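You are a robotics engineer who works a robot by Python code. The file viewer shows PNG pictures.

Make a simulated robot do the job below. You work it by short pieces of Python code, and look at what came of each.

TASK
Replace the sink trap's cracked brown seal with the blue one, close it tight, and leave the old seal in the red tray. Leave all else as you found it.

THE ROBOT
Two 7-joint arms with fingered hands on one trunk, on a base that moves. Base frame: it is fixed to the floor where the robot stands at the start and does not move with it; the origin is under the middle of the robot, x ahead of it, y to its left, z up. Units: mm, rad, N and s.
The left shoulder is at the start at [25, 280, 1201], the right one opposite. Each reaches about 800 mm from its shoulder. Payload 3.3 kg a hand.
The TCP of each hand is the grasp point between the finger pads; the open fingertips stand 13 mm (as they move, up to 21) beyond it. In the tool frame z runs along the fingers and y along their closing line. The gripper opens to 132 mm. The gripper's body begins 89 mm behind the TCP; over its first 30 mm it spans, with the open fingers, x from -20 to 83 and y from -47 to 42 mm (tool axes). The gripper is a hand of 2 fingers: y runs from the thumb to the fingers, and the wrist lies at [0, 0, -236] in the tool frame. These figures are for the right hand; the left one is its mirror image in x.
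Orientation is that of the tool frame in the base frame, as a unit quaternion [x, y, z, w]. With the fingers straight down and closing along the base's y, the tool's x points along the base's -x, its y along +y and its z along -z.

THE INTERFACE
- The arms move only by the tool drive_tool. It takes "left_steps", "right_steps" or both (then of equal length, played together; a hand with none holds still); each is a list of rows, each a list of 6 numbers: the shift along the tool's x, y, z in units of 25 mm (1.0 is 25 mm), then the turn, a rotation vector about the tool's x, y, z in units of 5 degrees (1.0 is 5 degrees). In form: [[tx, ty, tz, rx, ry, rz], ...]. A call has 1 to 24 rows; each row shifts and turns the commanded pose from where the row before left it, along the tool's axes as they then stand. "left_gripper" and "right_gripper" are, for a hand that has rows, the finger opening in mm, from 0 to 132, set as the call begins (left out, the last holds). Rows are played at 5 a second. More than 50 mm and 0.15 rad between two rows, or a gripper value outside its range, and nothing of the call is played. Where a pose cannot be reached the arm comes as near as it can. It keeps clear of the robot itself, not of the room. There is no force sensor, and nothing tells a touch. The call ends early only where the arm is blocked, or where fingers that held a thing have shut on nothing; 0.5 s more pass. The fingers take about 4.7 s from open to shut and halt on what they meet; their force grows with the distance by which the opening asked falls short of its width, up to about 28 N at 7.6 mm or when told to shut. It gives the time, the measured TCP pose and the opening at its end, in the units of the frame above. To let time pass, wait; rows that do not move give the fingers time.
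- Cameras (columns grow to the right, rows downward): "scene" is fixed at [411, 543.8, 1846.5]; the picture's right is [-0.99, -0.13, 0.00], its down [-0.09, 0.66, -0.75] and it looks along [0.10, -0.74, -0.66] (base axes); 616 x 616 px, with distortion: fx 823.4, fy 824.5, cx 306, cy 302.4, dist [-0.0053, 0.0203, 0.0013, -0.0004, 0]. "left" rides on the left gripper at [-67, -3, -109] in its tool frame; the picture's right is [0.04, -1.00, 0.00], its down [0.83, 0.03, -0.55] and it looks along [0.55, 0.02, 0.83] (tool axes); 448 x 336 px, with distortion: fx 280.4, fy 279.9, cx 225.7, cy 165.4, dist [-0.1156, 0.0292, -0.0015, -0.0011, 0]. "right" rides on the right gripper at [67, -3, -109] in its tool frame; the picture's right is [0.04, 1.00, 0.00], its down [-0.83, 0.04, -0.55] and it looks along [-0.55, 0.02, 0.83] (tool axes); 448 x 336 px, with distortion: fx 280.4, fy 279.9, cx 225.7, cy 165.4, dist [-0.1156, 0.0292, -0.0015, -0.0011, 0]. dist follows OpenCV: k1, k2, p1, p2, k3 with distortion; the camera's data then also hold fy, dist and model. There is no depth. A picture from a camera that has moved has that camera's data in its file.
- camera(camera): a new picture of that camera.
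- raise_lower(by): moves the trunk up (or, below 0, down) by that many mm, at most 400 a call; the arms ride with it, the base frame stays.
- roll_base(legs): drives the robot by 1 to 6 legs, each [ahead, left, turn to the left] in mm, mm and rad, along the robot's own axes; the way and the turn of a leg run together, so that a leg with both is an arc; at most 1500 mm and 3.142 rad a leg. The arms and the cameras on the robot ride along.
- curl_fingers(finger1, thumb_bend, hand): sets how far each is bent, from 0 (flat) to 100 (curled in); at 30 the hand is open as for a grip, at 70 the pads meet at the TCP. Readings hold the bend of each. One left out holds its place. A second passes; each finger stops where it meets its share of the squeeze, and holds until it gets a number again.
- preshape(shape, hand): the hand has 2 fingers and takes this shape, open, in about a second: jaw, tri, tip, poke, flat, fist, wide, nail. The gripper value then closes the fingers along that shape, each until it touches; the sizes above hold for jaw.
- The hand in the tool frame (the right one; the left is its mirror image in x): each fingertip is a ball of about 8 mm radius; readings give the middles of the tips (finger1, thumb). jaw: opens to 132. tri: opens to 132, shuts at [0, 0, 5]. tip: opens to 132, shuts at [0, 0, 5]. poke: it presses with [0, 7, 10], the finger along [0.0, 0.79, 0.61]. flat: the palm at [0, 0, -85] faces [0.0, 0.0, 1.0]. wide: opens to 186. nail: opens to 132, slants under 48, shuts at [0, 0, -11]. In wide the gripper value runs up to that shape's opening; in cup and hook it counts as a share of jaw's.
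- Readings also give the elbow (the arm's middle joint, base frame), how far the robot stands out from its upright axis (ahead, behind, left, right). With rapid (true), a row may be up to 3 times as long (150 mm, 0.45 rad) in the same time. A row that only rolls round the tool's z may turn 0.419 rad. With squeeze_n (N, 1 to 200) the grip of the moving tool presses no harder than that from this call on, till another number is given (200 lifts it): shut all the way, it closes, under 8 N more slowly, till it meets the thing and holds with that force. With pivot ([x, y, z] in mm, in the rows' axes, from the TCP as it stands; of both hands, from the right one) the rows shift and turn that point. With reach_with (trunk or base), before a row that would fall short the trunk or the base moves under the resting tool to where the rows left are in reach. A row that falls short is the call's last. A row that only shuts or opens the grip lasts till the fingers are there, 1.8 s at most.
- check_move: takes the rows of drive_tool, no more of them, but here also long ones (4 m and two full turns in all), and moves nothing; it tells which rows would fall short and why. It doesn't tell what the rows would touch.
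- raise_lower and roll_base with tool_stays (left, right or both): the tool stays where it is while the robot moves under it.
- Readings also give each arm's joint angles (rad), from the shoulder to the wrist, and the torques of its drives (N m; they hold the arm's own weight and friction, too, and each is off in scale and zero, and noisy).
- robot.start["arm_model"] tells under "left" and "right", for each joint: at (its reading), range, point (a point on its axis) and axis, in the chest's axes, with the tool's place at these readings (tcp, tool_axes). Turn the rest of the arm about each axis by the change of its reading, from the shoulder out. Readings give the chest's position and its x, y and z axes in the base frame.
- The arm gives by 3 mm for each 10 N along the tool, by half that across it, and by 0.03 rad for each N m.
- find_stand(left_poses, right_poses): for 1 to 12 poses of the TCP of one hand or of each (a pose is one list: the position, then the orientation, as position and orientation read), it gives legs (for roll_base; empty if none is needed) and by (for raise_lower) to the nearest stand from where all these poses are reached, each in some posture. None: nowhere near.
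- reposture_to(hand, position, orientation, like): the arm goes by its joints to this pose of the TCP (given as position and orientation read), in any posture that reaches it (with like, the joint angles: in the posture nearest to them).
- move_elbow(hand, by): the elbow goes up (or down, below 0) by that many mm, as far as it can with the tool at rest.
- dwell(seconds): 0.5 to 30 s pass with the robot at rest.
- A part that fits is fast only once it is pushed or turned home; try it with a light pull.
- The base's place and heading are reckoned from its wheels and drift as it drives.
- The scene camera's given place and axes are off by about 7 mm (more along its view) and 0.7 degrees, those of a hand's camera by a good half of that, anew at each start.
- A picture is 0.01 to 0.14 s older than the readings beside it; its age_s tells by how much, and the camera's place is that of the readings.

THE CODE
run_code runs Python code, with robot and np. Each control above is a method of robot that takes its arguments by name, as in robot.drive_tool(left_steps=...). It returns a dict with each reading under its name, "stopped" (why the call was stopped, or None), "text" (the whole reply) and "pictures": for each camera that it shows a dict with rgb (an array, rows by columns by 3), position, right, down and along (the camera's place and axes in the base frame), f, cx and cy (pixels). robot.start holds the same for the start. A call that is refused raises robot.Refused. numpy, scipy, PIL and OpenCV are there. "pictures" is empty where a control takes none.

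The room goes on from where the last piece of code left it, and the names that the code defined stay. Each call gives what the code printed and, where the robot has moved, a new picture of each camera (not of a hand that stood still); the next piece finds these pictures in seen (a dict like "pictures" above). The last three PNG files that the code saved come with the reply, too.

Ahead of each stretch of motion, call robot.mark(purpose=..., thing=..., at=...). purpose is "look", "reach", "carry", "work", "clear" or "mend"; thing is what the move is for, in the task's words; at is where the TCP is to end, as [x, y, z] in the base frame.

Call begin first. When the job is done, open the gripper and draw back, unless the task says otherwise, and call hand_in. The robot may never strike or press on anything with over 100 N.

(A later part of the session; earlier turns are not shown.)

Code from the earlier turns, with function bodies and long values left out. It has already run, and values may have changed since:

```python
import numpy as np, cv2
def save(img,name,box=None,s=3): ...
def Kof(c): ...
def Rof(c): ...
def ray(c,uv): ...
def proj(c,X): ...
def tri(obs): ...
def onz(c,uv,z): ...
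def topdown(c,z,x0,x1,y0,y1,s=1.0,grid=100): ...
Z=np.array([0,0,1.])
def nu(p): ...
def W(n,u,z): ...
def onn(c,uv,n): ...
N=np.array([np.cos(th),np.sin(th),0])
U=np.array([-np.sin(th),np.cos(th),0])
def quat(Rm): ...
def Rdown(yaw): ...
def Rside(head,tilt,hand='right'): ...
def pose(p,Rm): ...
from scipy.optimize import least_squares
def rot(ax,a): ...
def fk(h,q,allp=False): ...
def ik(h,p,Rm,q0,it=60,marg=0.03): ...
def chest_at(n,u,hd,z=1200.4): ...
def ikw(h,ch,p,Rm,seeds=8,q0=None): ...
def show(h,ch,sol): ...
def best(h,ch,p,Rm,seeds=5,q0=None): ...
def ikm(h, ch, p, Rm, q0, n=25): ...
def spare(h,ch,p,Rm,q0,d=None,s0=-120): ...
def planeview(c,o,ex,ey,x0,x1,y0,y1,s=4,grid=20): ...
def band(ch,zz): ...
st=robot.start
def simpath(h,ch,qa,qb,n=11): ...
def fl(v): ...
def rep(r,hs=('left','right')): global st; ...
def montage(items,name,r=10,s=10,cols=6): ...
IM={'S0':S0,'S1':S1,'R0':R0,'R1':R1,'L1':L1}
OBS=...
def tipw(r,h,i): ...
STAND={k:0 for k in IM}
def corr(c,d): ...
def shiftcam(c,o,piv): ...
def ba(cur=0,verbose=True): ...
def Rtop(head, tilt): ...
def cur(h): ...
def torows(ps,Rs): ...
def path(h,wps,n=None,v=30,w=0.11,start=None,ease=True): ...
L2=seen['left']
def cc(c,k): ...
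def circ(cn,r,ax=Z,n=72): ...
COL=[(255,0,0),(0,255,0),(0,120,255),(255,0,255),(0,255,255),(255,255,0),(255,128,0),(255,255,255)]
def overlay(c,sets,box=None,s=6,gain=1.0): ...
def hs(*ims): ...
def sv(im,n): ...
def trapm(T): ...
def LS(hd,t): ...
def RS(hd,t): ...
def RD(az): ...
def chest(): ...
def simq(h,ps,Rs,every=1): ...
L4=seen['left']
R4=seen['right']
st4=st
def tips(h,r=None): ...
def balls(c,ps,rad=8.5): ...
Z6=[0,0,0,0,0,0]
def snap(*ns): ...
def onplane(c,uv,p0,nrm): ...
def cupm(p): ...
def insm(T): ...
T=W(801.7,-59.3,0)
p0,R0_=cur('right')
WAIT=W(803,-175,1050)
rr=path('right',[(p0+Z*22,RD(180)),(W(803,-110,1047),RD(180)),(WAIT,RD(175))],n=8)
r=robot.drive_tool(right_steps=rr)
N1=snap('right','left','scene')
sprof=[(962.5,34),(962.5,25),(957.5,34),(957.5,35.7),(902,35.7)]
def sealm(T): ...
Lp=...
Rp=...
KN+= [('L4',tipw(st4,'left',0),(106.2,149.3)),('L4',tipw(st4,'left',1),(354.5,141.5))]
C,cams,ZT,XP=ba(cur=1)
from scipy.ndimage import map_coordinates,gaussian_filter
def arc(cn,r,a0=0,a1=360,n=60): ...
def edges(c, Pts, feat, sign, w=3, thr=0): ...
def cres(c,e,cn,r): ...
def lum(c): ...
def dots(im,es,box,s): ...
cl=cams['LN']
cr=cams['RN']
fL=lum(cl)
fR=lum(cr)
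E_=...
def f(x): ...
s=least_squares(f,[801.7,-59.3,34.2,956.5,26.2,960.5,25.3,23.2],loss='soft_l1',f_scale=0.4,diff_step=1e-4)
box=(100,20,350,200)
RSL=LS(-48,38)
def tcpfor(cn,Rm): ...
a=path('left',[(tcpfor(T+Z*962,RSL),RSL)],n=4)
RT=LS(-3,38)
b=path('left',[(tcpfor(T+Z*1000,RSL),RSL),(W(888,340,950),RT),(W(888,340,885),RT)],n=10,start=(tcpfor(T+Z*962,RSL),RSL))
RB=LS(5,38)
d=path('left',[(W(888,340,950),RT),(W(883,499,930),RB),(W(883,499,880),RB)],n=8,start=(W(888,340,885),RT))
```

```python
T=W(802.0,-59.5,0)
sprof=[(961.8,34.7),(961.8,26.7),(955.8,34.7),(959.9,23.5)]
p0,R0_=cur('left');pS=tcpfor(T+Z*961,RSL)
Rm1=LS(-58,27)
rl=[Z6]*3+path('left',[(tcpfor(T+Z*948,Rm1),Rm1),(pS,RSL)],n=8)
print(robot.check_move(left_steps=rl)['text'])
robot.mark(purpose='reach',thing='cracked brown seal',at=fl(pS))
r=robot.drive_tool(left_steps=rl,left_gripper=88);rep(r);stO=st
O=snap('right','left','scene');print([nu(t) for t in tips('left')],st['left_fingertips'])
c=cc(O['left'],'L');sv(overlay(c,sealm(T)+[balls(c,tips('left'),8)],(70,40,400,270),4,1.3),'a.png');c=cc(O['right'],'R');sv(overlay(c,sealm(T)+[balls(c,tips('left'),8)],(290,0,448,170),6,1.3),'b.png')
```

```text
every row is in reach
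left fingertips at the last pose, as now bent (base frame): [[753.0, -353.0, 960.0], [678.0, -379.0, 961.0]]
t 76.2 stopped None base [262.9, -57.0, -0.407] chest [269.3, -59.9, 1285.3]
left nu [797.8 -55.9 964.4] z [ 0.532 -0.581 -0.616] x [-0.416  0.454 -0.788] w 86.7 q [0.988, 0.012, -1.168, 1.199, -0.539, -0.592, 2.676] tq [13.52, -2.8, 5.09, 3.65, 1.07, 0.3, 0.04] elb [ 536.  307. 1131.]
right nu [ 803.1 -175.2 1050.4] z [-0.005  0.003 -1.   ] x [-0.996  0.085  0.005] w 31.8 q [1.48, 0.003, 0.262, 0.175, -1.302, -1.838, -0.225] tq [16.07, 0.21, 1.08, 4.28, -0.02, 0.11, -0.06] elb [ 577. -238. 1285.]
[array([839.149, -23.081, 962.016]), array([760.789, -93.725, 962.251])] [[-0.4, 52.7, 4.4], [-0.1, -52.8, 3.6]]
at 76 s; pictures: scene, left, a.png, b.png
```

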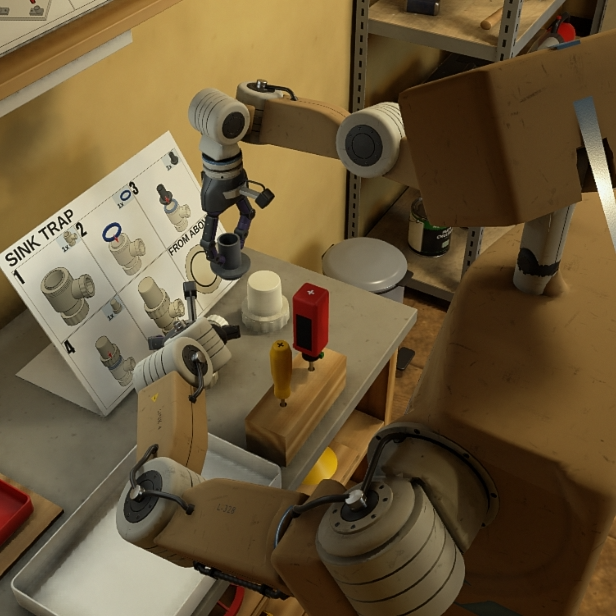

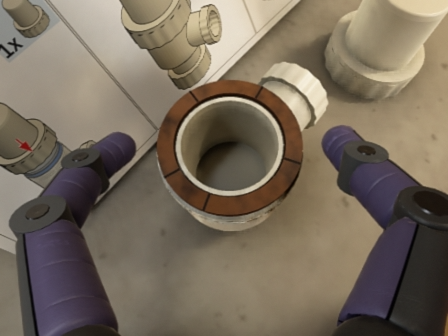

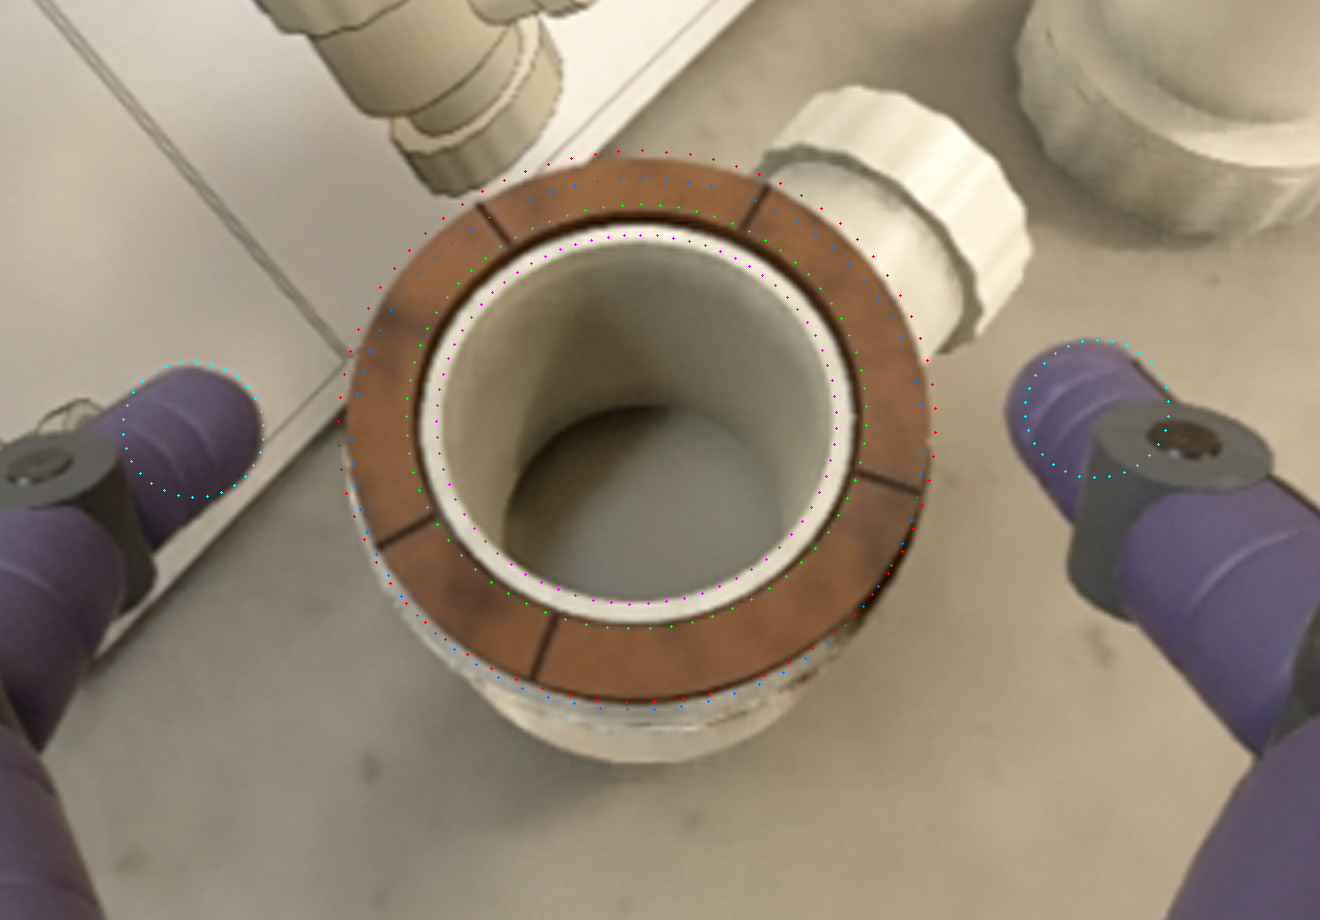

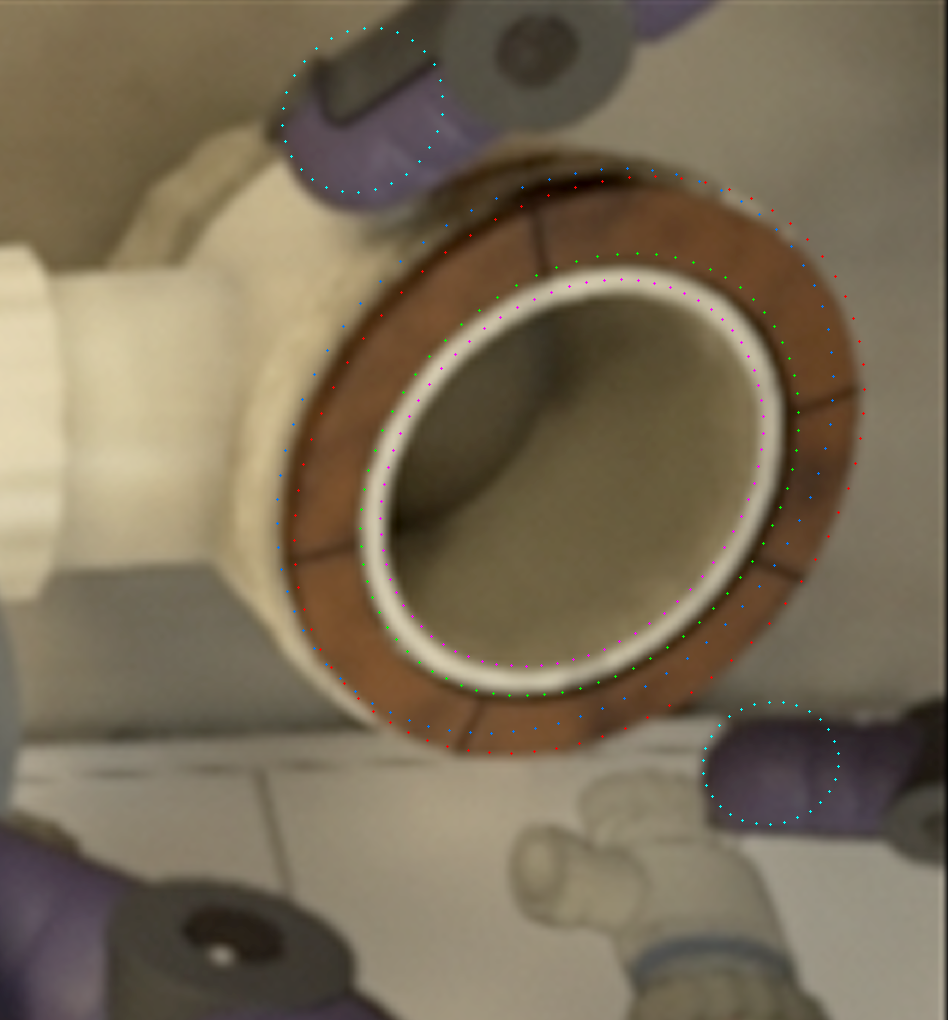

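```python
a=N1['right']['rgb'][35:125,345:430].mean(2).astype(np.float32);b=O['right']['rgb'][35:125,345:430].mean(2).astype(np.float32)
print('body shift in right cam',cv2.phaseCorrelate(a,b,cv2.createHanningWindow(a.shape[::-1],cv2.CV_32F)))
IM['LO']=O['left'];STAND['LO']=1
Op=dict(Ao=(378,547),Ai=(436,517),Bo=(534,681),Bi=(555,613),Co=(920,494),Ci=(858,475),Do=(769,184),Di=(743,228),Eo=(479,202),Ei=(509,243))
for k in Op: OBS[k]['LO']=(70+Op[k][0]/4,40+Op[k][1]/4)
OBS['Bo']['LN']=(100+485/4.5,20+557/4.5)
KN+=[('LO',tipw(stO,'left',0),(70+194/4,40+432/4)),('LO',tipw(stO,'left',1),(70+1076/4,40+408/4))]
montage([(k+' '+i,IM[i],uv) for k,o in OBS.items() for i,uv in o.items() if i in('LO',)],'a.png',cols=5)
C,cams,ZT,XP=ba(cur=1,verbose=False);print(ZT,C)
for k in Op: print(k,nu(XP[k]).round(1),{i:(proj(cams[i],XP[k])[0]-uv).round(1).tolist() for i,uv in OBS[k].items()})
Q=np.array([nu(XP[k]) for k in Op]);s=least_squares(lambda x:np.hypot(Q[:,0]-x[0],Q[:,1]-x[1])-np.tile(x[2:4],5),[802,-59,34,26]);print(s.x,Q[:,2].mean())
print('tips by stereo',[nu(tri([(cams['LO'],a),(cams['RN'],b)])[0]) for a,b in [((70+194/4,40+432/4),(290+775/6,775/6)),((70+1076/4,40+408/4),(290+362/6,130/6))]])
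```

```text
body shift in right cam ((-0.4292467087165548, 0.1371962367687729), 0.9600331384164316)
862.2374738187622 {'S': array([ -4.159,  -2.241, -14.105,   0.009,   0.004,   0.004]), 'L': array([-0.926,  1.78 , -1.018, -0.001, -0.002, -0.009]), 'R': array([ 0.388, -1.256,  9.211, -0.008,  0.002,  0.001])}
Ao [812.4 -27.1 961.5] {'LN': [0.4, -0.1], 'RN': [-0.3, 0.3], 'LO': [-0.9, 0.4]}
Ai [809.8 -34.1 962.1] {'LN': [0.5, 0.0], 'RN': [0.0, 0.2], 'LO': [-0.8, -0.0]}
Bo [788.6 -28.1 961.7] {'LN': [-0.1, 0.1], 'RN': [0.2, -0.9], 'LO': [-0.0, -0.4]}
Bi [791.6 -35.1 961.7] {'LN': [-0.2, -0.1], 'RN': [-0.2, 0.2], 'LO': [0.5, 0.4]}
Co [769.4 -72.7 962.3] {'LN': [-0.2, 0.3], 'RN': [0.6, 0.3], 'LO': [1.2, -0.3]}
Ci [776.7 -69.7 962.1] {'LN': [0.3, 0.3], 'RN': [0.4, 0.4], 'LO': [0.0, -0.6]}
Do [808.7 -93.1 961.9] {'LN': [-0.1, -0.2], 'RN': [-0.3, -0.5], 'LO': [-0.2, 0.1]}
Di [807.2 -86.1 961.7] {'LN': [-0.1, -0.2], 'RN': [-0.3, -0.9], 'LO': [-0.3, 0.1]}
Eo [834.5 -67.4 962.1] {'LN': [-0.1, -0.2], 'RN': [-0.3, -0.2], 'LO': [-0.0, 0.3]}
Ei [827.5 -65.9 961.9] {'LN': [-0.4, -0.0], 'RN': [-0.0, -0.0], 'LO': [0.5, 0.1]}
[801.364 -59.754  34.249  26.806] 961.8951926314573
tips by stereo [array([839.187, -22.76 , 962.096]), array([761.862, -93.39 , 961.311])]
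at 76 s; pictures: a.png
```

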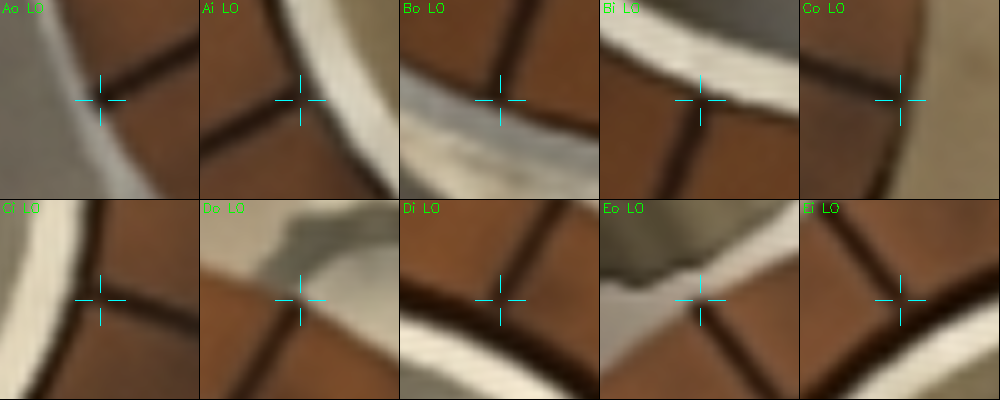

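```python
def wrow(h,d): return fl(np.r_[cur(h)[1].T@np.array(d,float)/25,0,0,0])
r=robot.drive_tool(left_steps=[wrow('left',W(1.0,-1.3,-1.2))]+[Z6]*6,left_gripper=0,squeeze_n=8);rep(r,['left']);stG=st
print([nu(t) for t in tips('left')],st['left_fingertips'])
Q0=snap('right','left')
sv(hs(overlay(Q0['left'],[],(110,50,350,250),3,1.3),overlay(Q0['right'],[],(290,0,448,170),4,1.3)),'a.png')
```

```text
t 78.1 stopped None base [262.9, -57.0, -0.407] chest [269.3, -60.0, 1285.2]
left nu [799.9 -57.4 962.1] z [ 0.532 -0.581 -0.616] x [-0.416  0.454 -0.788] w 63.4 q [0.967, -0.005, -1.127, 1.178, -0.538, -0.599, 2.625] tq [12.61, -2.69, 4.71, 3.69, 0.84, 0.33, 0.0] elb [ 531.  306. 1128.]
[array([829.132, -35.705, 957.933]), array([769.556, -89.844, 959.803])] [[1.0, 36.2, 5.5], [-0.3, -44.3, 4.1]]
at 78 s; pictures: scene, left, a.png
```

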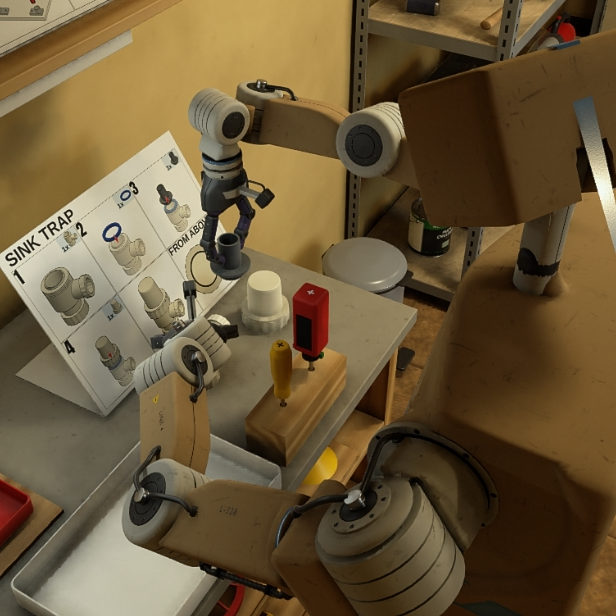

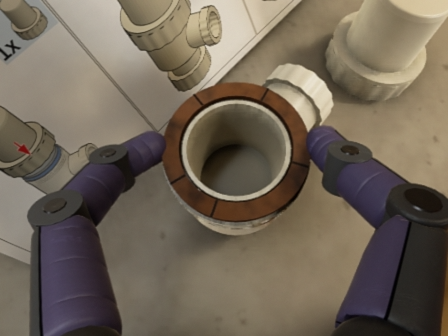

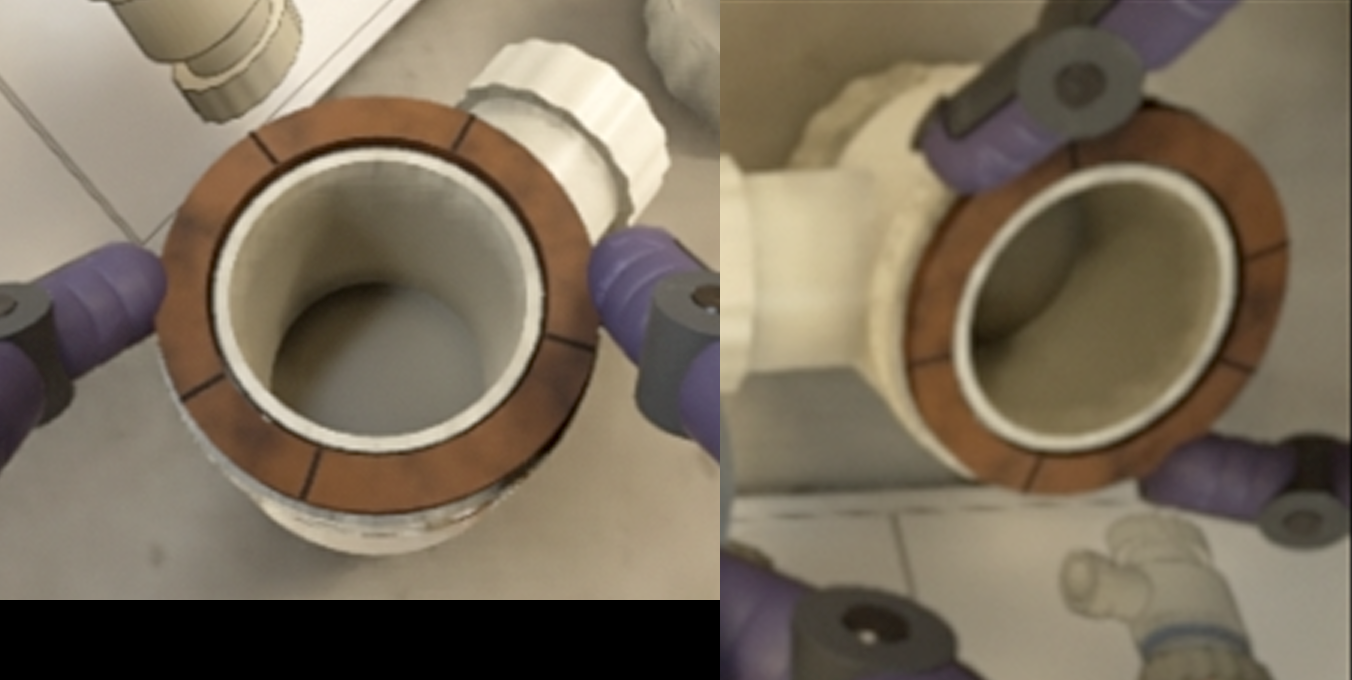

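```python
robot.mark(purpose='carry',thing='cracked brown seal',at=fl(W(888,340,885)))
r=robot.drive_tool(left_steps=[wrow('left',Z*d) for d in (1.5,2.5,3)]);rep(r,['left'])
print([nu(t) for t in tips('left')],st['left_fingertips'])
Q1=snap('right','left')
sv(np.vstack([hs(overlay(q['left'],[],(110,50,350,220),3,1.3),overlay(q['right'],[],(260,0,448,170),3,1.3)) for q in (Q0,Q1)]),'a.png')
```

```text
t 79.0 stopped None base [262.9, -57.0, -0.407] chest [269.2, -60.0, 1285.2]
left nu [798.1 -57.9 969.7] z [ 0.529 -0.584 -0.616] x [-0.414  0.457 -0.787] w 62.9 q [0.972, -0.003, -1.114, 1.197, -0.562, -0.616, 2.637] tq [13.51, -2.93, 5.19, 3.62, 1.08, 0.33, 0.03] elb [ 533.  307. 1130.]
[array([827.374, -36.322, 965.509]), array([767.519, -90.152, 967.426])] [[1.0, 36.2, 5.5], [-0.3, -44.3, 4.1]]
at 79 s; pictures: scene, left, a.png
```

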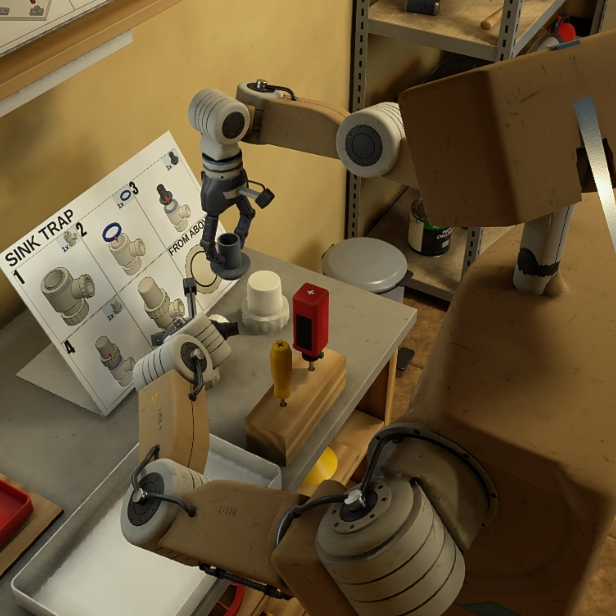

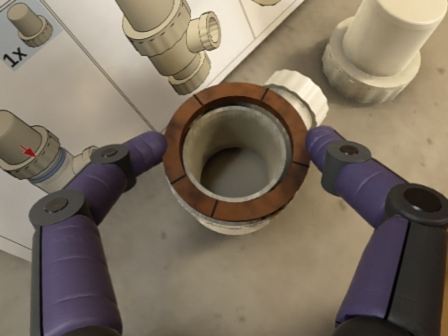

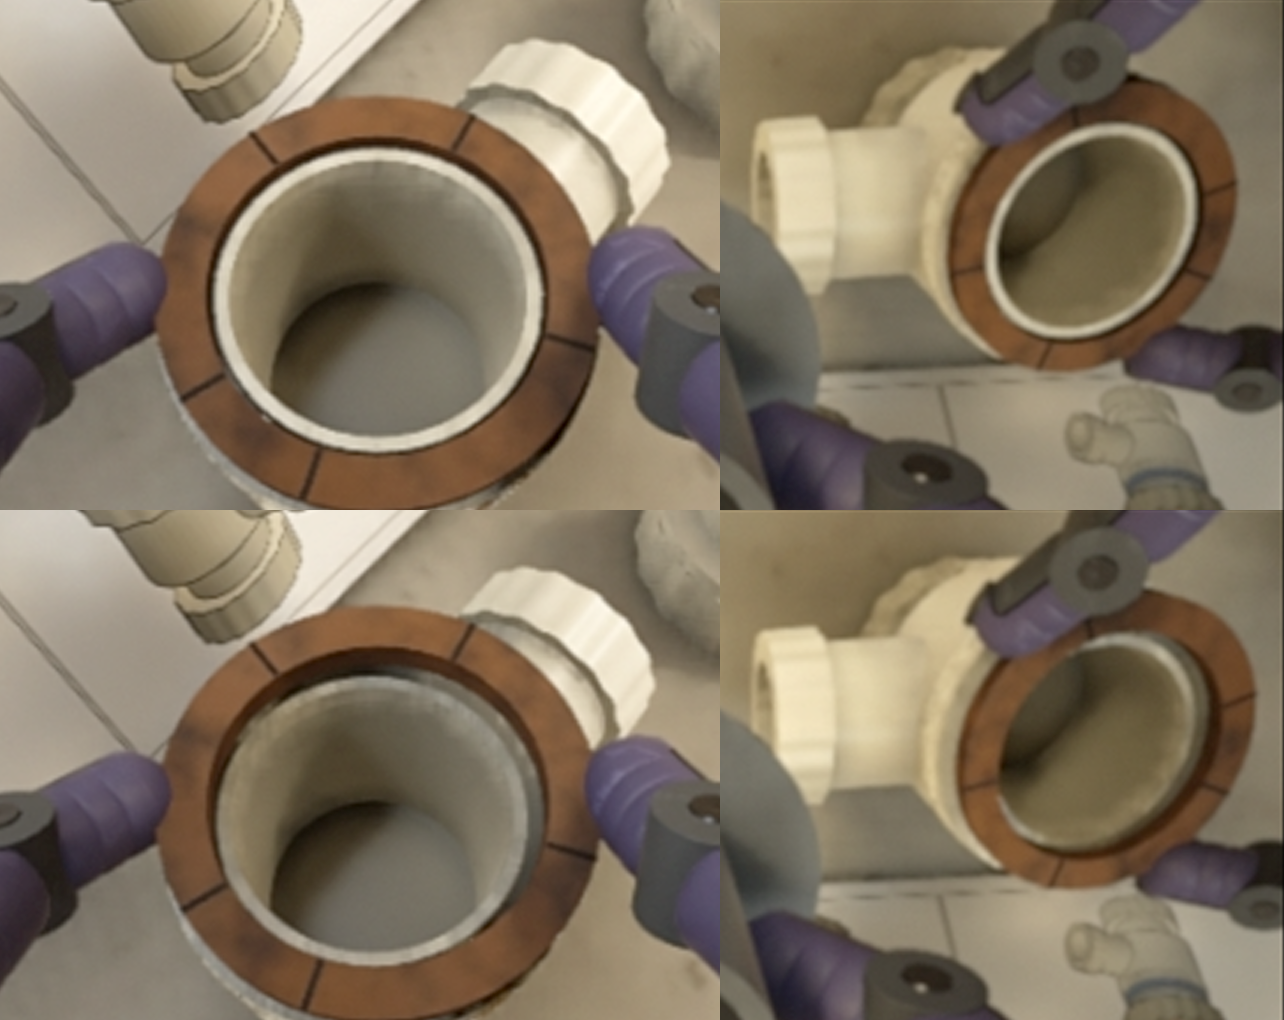

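```python
p,Rm=cur('left');c=cc(Q1['left'],'L')
for uv in [(110,153),(349,150),(54,205),(416,198)]: print(Rm.T@(onplane(c,uv,p-Rm[:,0]*10,Rm[:,0])-p))
RT=LS(0,48)
rl=path('left',[(p+Z*28+U*4,RSL),(W(825,130,1010),LS(-27,42)),(W(880,343,955),RT)],v=34)
print(len(rl),robot.check_move(left_steps=rl)['text']);simq('left',*path.last,3)
r=robot.drive_tool(left_steps=rl);rep(r,['left']);stT=st
V1=snap('left','right','scene')
sv(overlay(V1['left'],[],None,3,1.2),'a.png');sv(overlay(L2,[],(60,150,200,300),6,1.2),'b.png')
```

```text
[-10.     47.646 -15.903]
[-10.    -45.973 -18.086]
[-10.     55.075 -46.917]
[-10.    -56.844 -47.289]
15 every row is in reach
left fingertips at the last pose, as now bent (base frame): [[964.0, 4.0, 951.0], [932.0, -70.0, 952.0]]
0 [798. -58. 970.] [ 0.97 -0.   -1.11  1.19 -0.57 -0.62  2.64] 0.0 elb [ 535.  305. 1130.]
3 [ 801.  -23. 1004.] [ 0.99  0.06 -1.01  1.37 -0.73 -0.78  2.8 ] 0.0 elb [ 539.  326. 1134.]
6 [ 818.   91. 1010.] [ 0.93  0.27 -0.86  1.57 -0.93 -0.89  3.  ] 0.0 elb [ 529.  389. 1127.]
9 [ 837.  189. 1005.] [ 0.82  0.33 -0.58  1.6  -1.08 -1.01  3.  ] 0.0 elb [ 508.  412. 1108.]
12 [861. 280. 981.] [ 0.79  0.44 -0.53  1.5  -0.99 -1.    2.97] 0.0 elb [ 497.  442. 1111.]
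15 [880. 343. 955.] [ 0.8   0.49 -0.56  1.35 -0.84 -0.96  2.9 ] 0.3 elb [ 494.  456. 1117.]
t 83.2 stopped None base [262.9, -57.0, -0.407] chest [270.0, -58.4, 1285.0]
left nu [883.1 345.  956.7] z [ 0.668  0.003 -0.744] x [-0.744  0.001 -0.668] w 62.9 q [0.67, 0.33, -0.255, 1.367, -0.709, -1.107, 2.517] tq [12.78, 2.61, 3.13, 4.88, 0.73, 0.37, 0.0] elb [ 478.  419. 1084.]
at 83 s; pictures: scene, left, a.png, b.png
```

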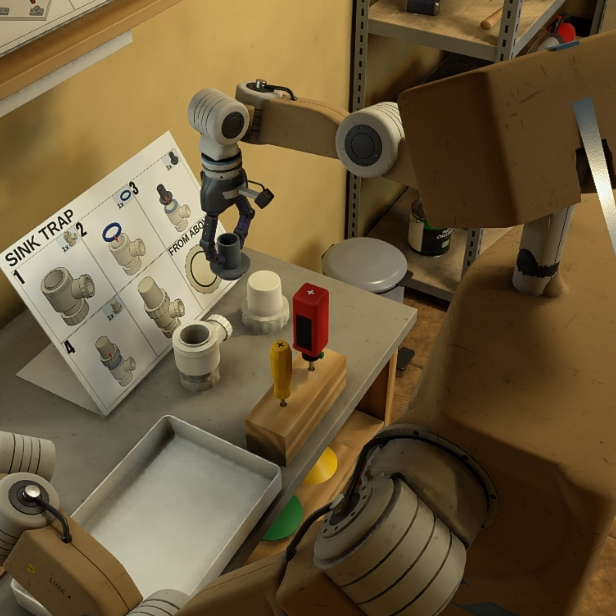

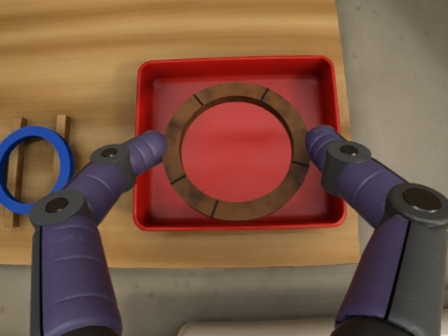

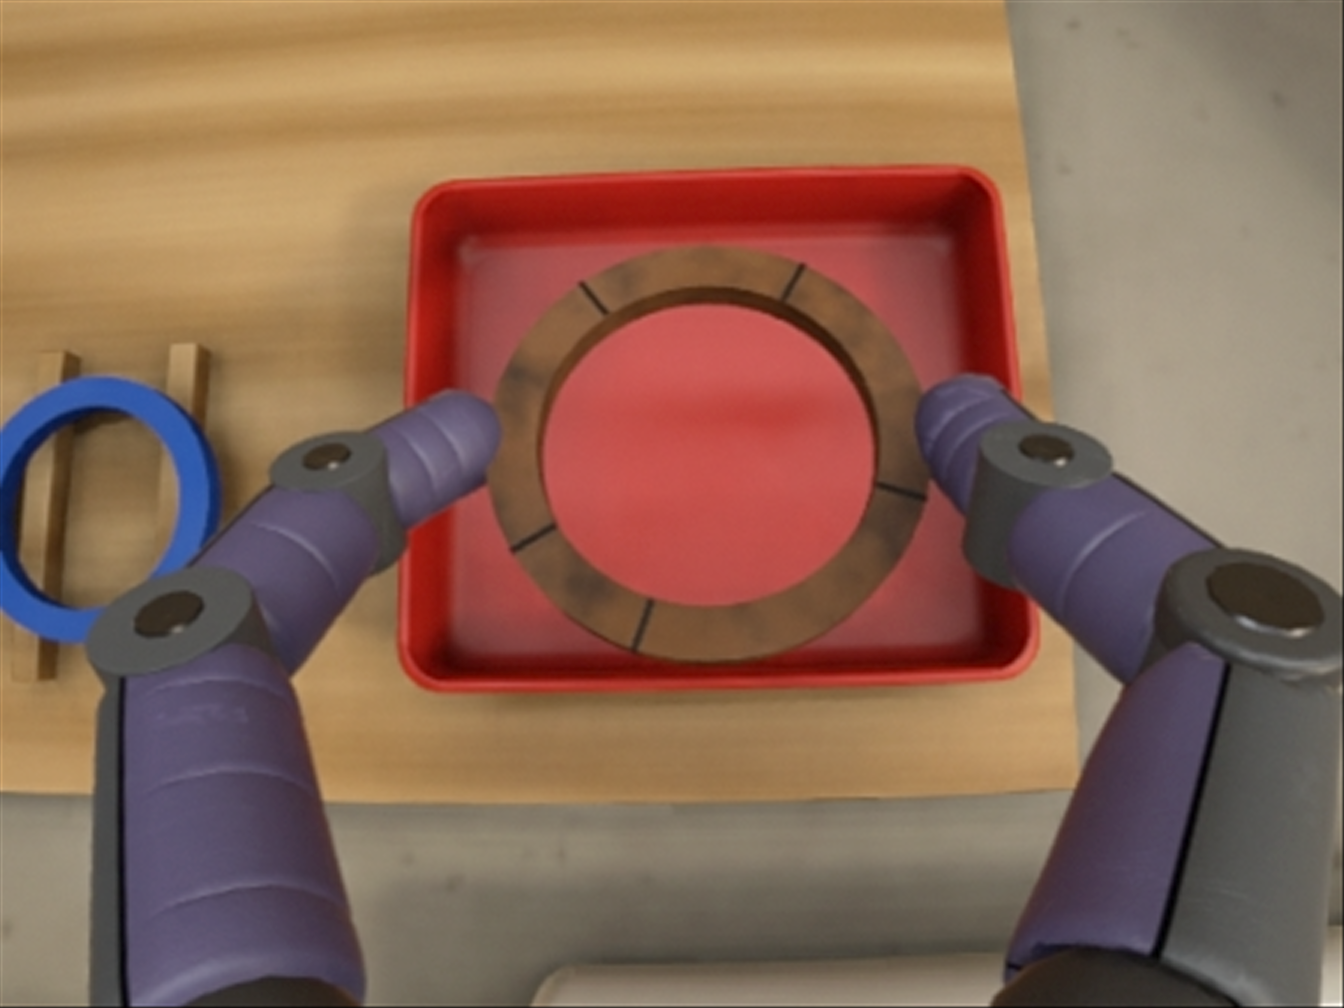

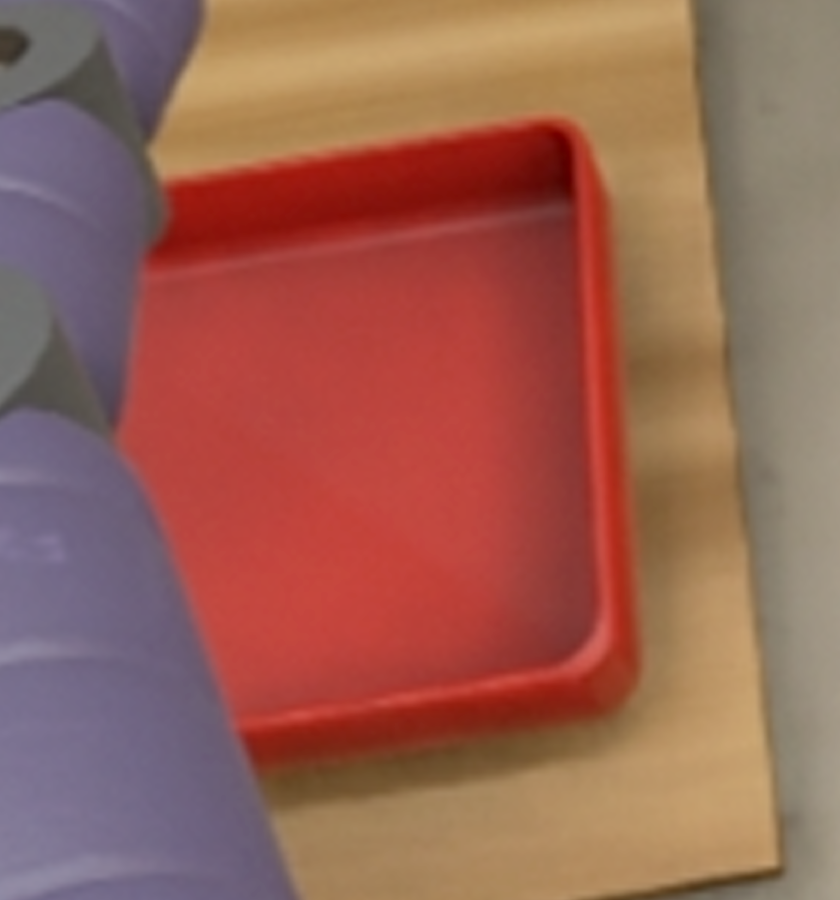

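```python
cv=cc(V1['left'],'L')
for nm,a,b,d in [('far right',(987/3,177/3),(60+570/6,150+126/6),(150+1040/6,166/6)),('near right',(1022/3,668/3),(60+597/6,150+657/6),(150+1040/6,342/6)),('far left',(425/3,194/3),None,(150+652/6,130/6)),('near left',(412/3,677/3),None,(150+599/6,302/6))]:
    o=[(cv,a),(cams['L1'],d)]+([(cams['L2'],b)] if b else []);X,e=tri(o);print(nm,nu(X),e)
for uv in [(700,170),(700,688),(402,440),(1020,380),(398,620),(1040,620)]: print(nu(onz(cv,np.array(uv)/3,901)))
print('floor',[nu(onz(cv,np.array(uv)/3,871)).round() for uv in [(465,243),(955,230),(450,655)]],'board',nu(onz(cv,(1078/3,787/3),868)))
X,e=tri([(cv,(97/3,505/3)),(cams['L1'],(150+343/6,253/6))]);print('blue',nu(X),e)
for nm,a,d in [('stick r far',(183/3,343/3),(150+428/6,207/6)),('stick l near',(25/3,680/3),(150+248/6,337/6))]:
    Xs,e=tri([(cv,a),(cams['L1'],d)]);print(nm,nu(Xs),e)
def ringm(cn): return [arc(cn,34.3),arc(cn,26.5),arc(cn-6*Z,34.3),arc(cn-6*Z,26.5)]
sv(hs(overlay(cv,ringm(X),(0,105,90,235),7,1.2),overlay(cams['L1'],ringm(X),(180,20,235,70),12,1.2)),'a.png')
```

```text
far right [959.796 273.697 896.265] [2.3, 1.2, 1.9]
near right [845.107 274.536 897.786] [0.8, 0.2, 0.7]
far left [963.919 408.507 892.102] [1.1, 1.1]
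near left [846.357 407.955 893.803] [1.1, 1.1]
[962.311 341.183 901.   ]
[843.768 344.299 901.   ]
[899.447 409.844 901.   ]
[909.399 270.704 901.   ]
[859.244 409.866 901.   ]
[855.931 270.468 901.   ]
floor [array([961., 405., 871.]), array([960., 272., 871.]), array([850., 407., 871.])] board [813.012 249.739 868.   ]
blue [889.913 502.141 876.679] [0.7, 0.7]
stick r far [935.458 483.721 871.047] [1.1, 1.1]
stick l near [843.398 523.056 871.934] [1.8, 1.8]
at 83 s; pictures: a.png
```

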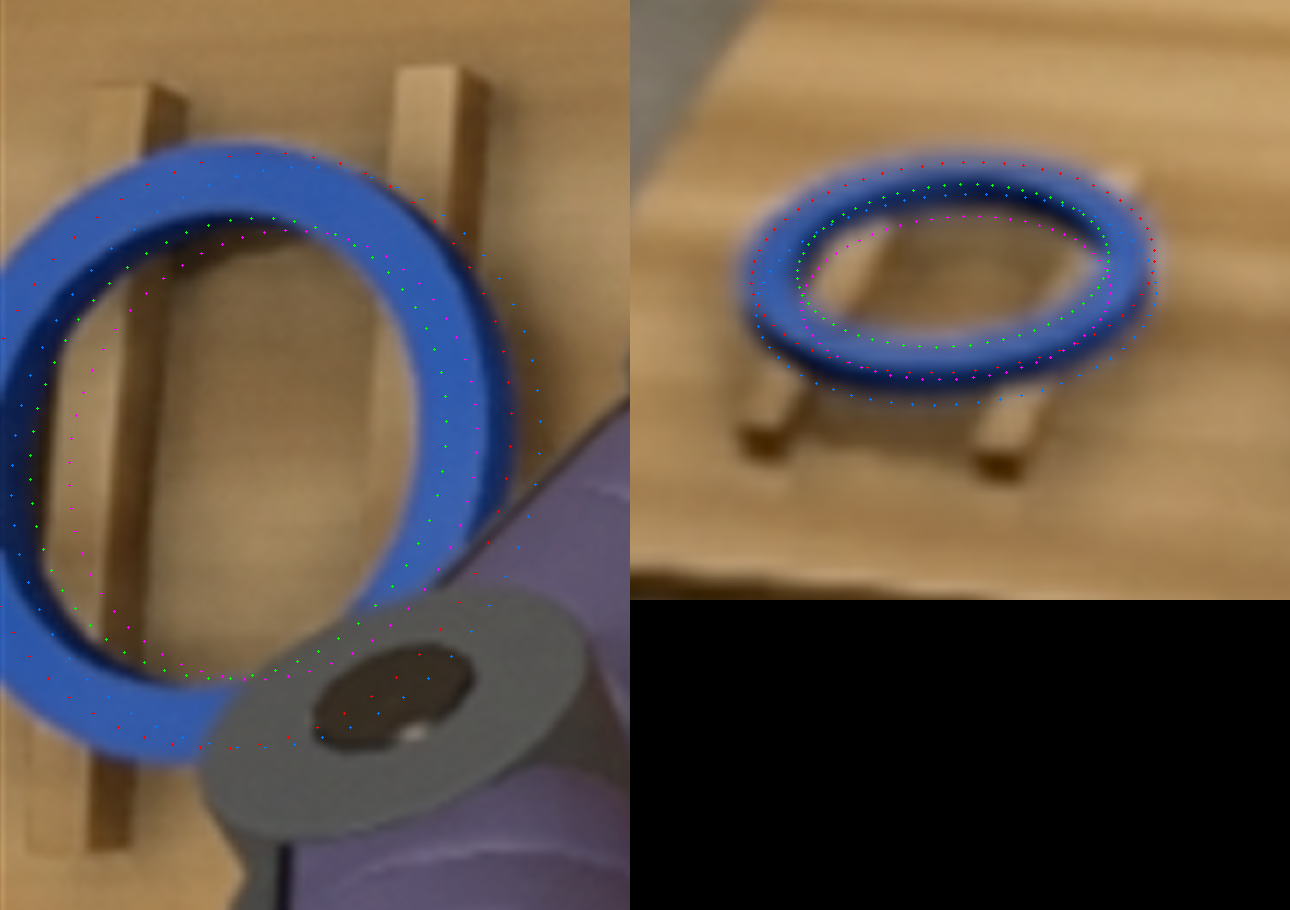

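```python
RT=LS(0,51);pT=tcpfor(W(904,340.5,882.5),RT)
rl=path('left',[(pT+Z*35-N*3,RT),(pT,RT)],n=7)
print(robot.check_move(left_steps=rl)['text'])
robot.mark(purpose='carry',thing='cracked brown seal',at=fl(pT))
r=robot.drive_tool(left_steps=rl);rep(r,['left']);stT2=st
V2=snap('left')
robot.mark(purpose='clear',thing='cracked brown seal',at=fl(pT+Z*50))
r=robot.drive_tool(left_steps=[Z6],left_gripper=76);rep(r,['left'])
V3=snap('left')
sv(hs(overlay(V2['left'],[],None,1.5),overlay(V3['left'],[],None,1.5)),'a.png')
```

```text
every row is in reach
left fingertips at the last pose, as now bent (base frame): [[979.0, -8.0, 880.0], [947.0, -81.0, 881.0]]
t 85.2 stopped None base [262.9, -57.0, -0.407] chest [268.9, -57.4, 1285.5]
left nu [899.7 337.9 886.9] z [ 0.635  0.003 -0.772] x [-0.772  0.004 -0.635] w 62.9 q [0.724, 0.295, -0.433, 1.052, -0.443, -0.902, 2.37] tq [9.45, 0.74, 1.81, 2.48, -0.07, 0.08, 0.12] elb [ 491.  404. 1092.]
t 86.5 stopped None base [262.9, -57.0, -0.407] chest [268.6, -58.9, 1284.7]
left nu [901.6 336.5 886.7] z [ 0.636  0.006 -0.771] x [-0.771  0.005 -0.636] w 80.6 q [0.724, 0.293, -0.436, 1.052, -0.443, -0.902, 2.37] tq [10.06, 3.14, 2.51, 1.98, 0.33, -0.37, 0.13] elb [ 493.  404. 1089.]
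at 87 s; pictures: scene, left, a.png
```

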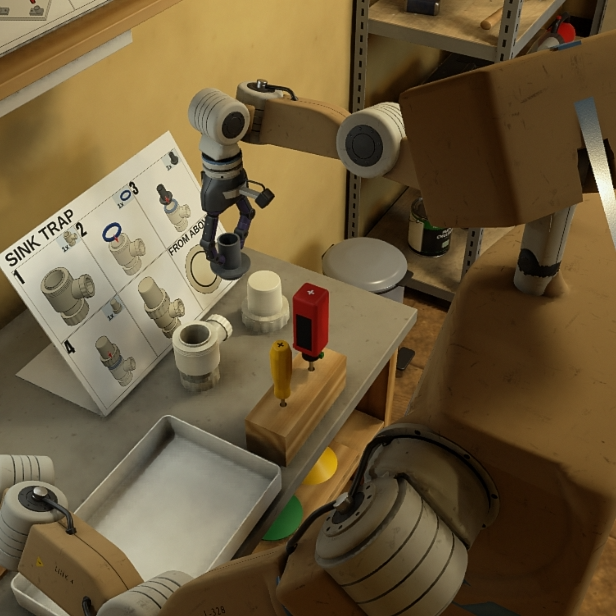

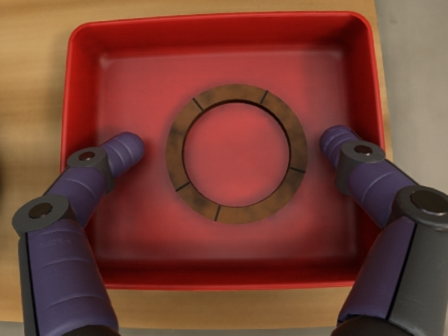

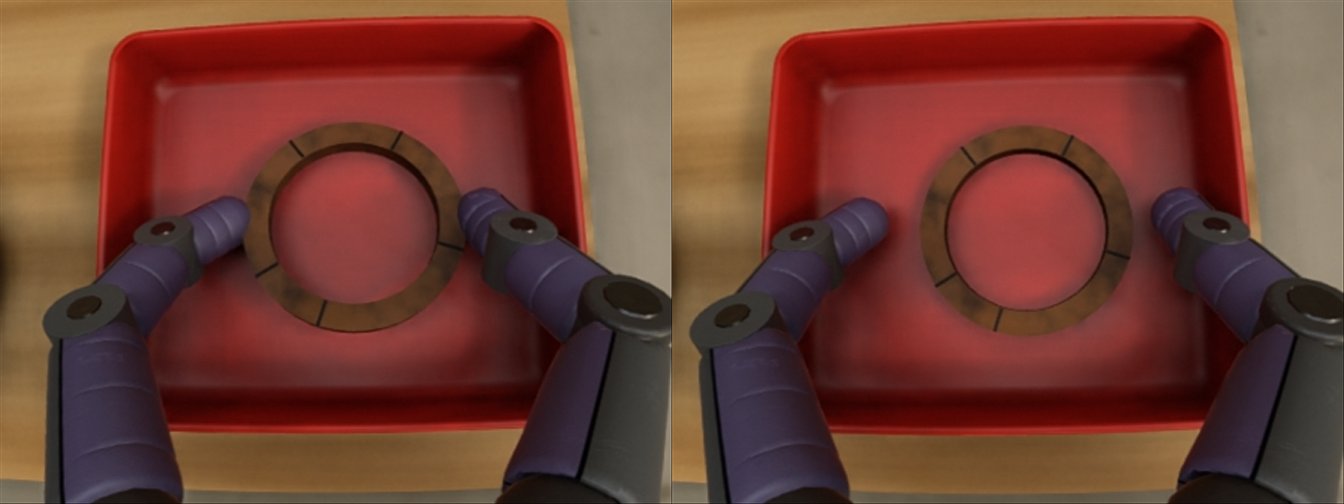

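```python
p0,R0_=cur('left');RB=LS(3,38);BS=W(889,501,881)
rl=path('left',[(p0+Z*42+U*1,R0_),(W(885,425,945),LS(2,44)),(tcpfor(BS+Z*28,RB),RB)],v=26)
print(len(rl),robot.check_move(left_steps=rl)['text']);print(np.array([nu(p) for p in path.last[0]]).round())
robot.mark(purpose='reach',thing='blue seal',at=fl(tcpfor(BS,RB)))
r=robot.drive_tool(left_steps=rl);rep(r,['left']);stB=st
B1=snap('left');cb=cc(B1['left'],'L')
sv(overlay(cb,ringm(BS),None,3,1.2),'a.png')
```

```text
10 every row is in reach
left fingertips at the last pose, as now bent (base frame): [[1032.0, 162.0, 904.0], [998.0, 69.0, 905.0]]
[[902. 337. 887.]
 [902. 337. 903.]
 [902. 337. 927.]
 [899. 346. 935.]
 [893. 372. 941.]
 [887. 403. 944.]
 [885. 430. 945.]
 [885. 453. 940.]
 [885. 476. 929.]
 [885. 493. 918.]
 [885. 501. 912.]]
t 87.4 stopped stopped in row 3 (left hand): the held thing left the tool; the commanded pose is now the measured one base [262.9, -57.0, -0.407] chest [270.6, -58.7, 1285.4]
left nu [900.3 342.2 924.2] z [ 0.632  0.002 -0.775] x [-0.775 -0.001 -0.632] w 74.3 q [0.745, 0.312, -0.353, 1.159, -0.604, -1.012, 2.457] tq [13.92, 1.98, 3.44, 4.73, 0.65, 0.48, -0.06] elb [ 497.  412. 1096.]
at 87 s; pictures: scene, left, a.png
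```

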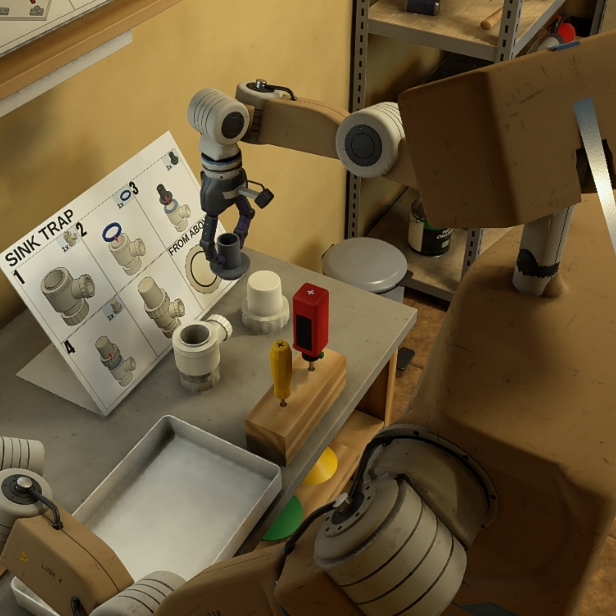

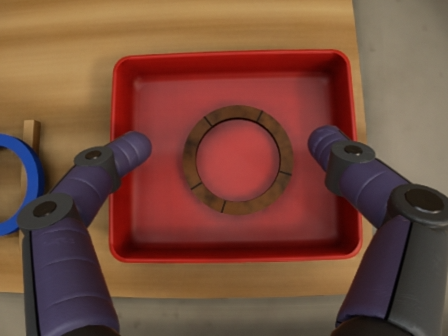

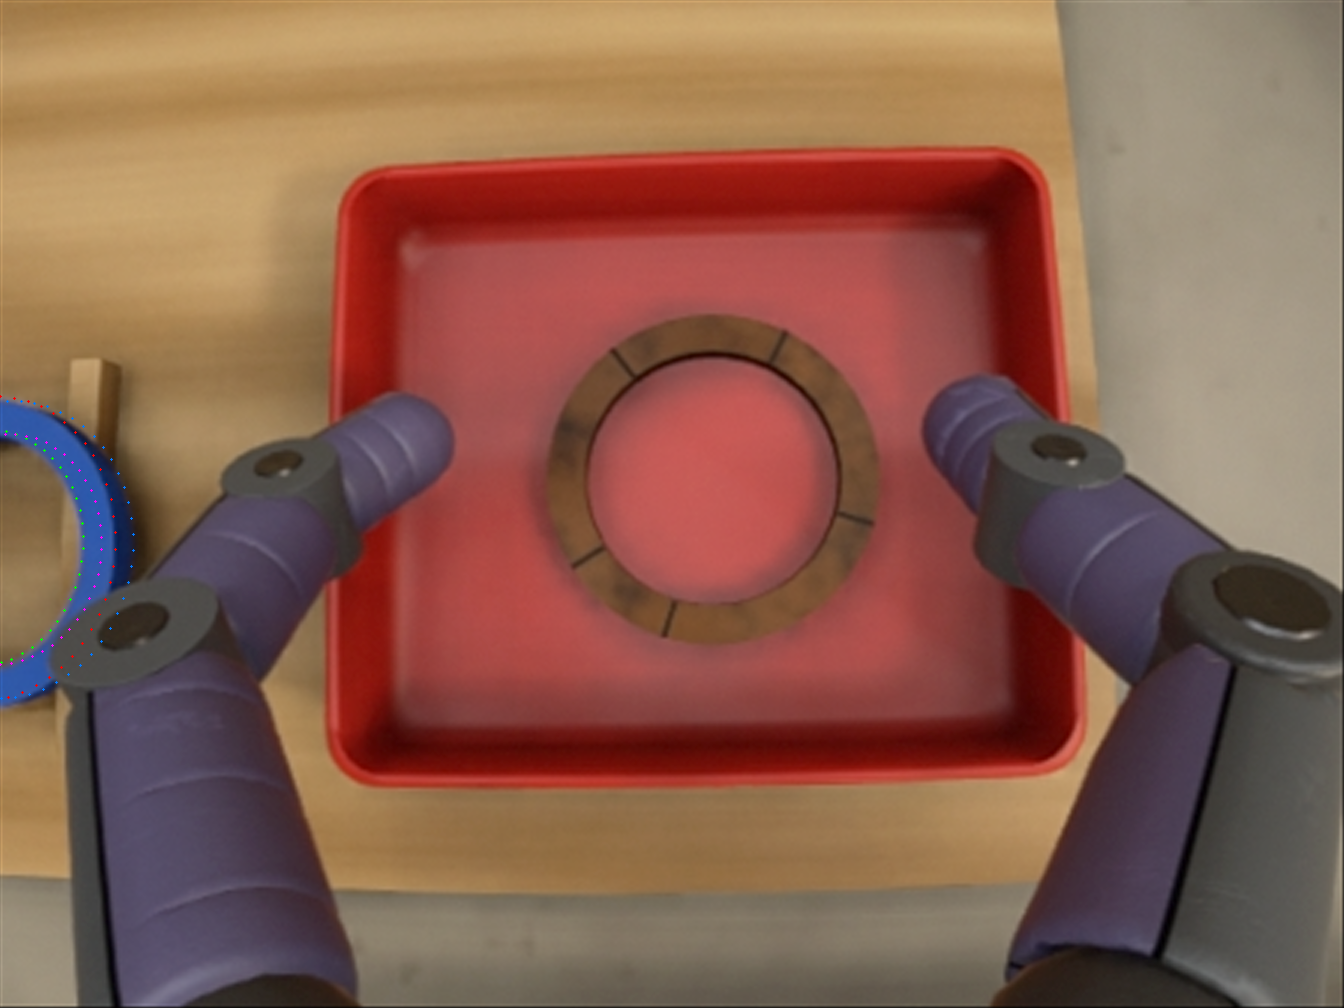

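```python
rl=path('left',[(W(888,420,940),LS(2,44)),(tcpfor(BS+Z*24,RB),RB)],v=26)
print(len(rl),robot.check_move(left_steps=rl)['text'])
r=robot.drive_tool(left_steps=rl,left_gripper=82);rep(r,['left']);stB=st;print(st['left_fingertips'])
B1=snap('left');cb=cc(B1['left'],'L')
def blue(c): a=c['rgb'].astype(float);return a[...,2]-a[...,0]
def bch(c): return c['rgb'][...,2].astype(float)
sv(overlay(cb,ringm(BS)+[balls(cb,tips('left'),8)],(90,60,370,260),4.5,1.2),'a.png')
```

```text
8 every row is in reach
left fingertips at the last pose, as now bent (base frame): [[1029.0, 157.0, 905.0], [998.0, 72.0, 905.0]]
t 89.5 stopped None base [262.9, -57.0, -0.407] chest [271.2, -56.7, 1285.3]
left nu [883.6 503.3 908.1] z [ 0.785  0.044 -0.617] x [-0.616 -0.034 -0.787] w 80.5 q [0.513, 0.586, -0.216, 1.171, -0.459, -0.571, 2.325] tq [10.54, 6.28, 3.9, 4.67, 1.02, 0.44, 0.0] elb [ 431.  490. 1087.]
[[0.1, 48.9, 4.8], [-0.2, -48.8, 4.9]]
at 89 s; pictures: scene, left, a.png
```

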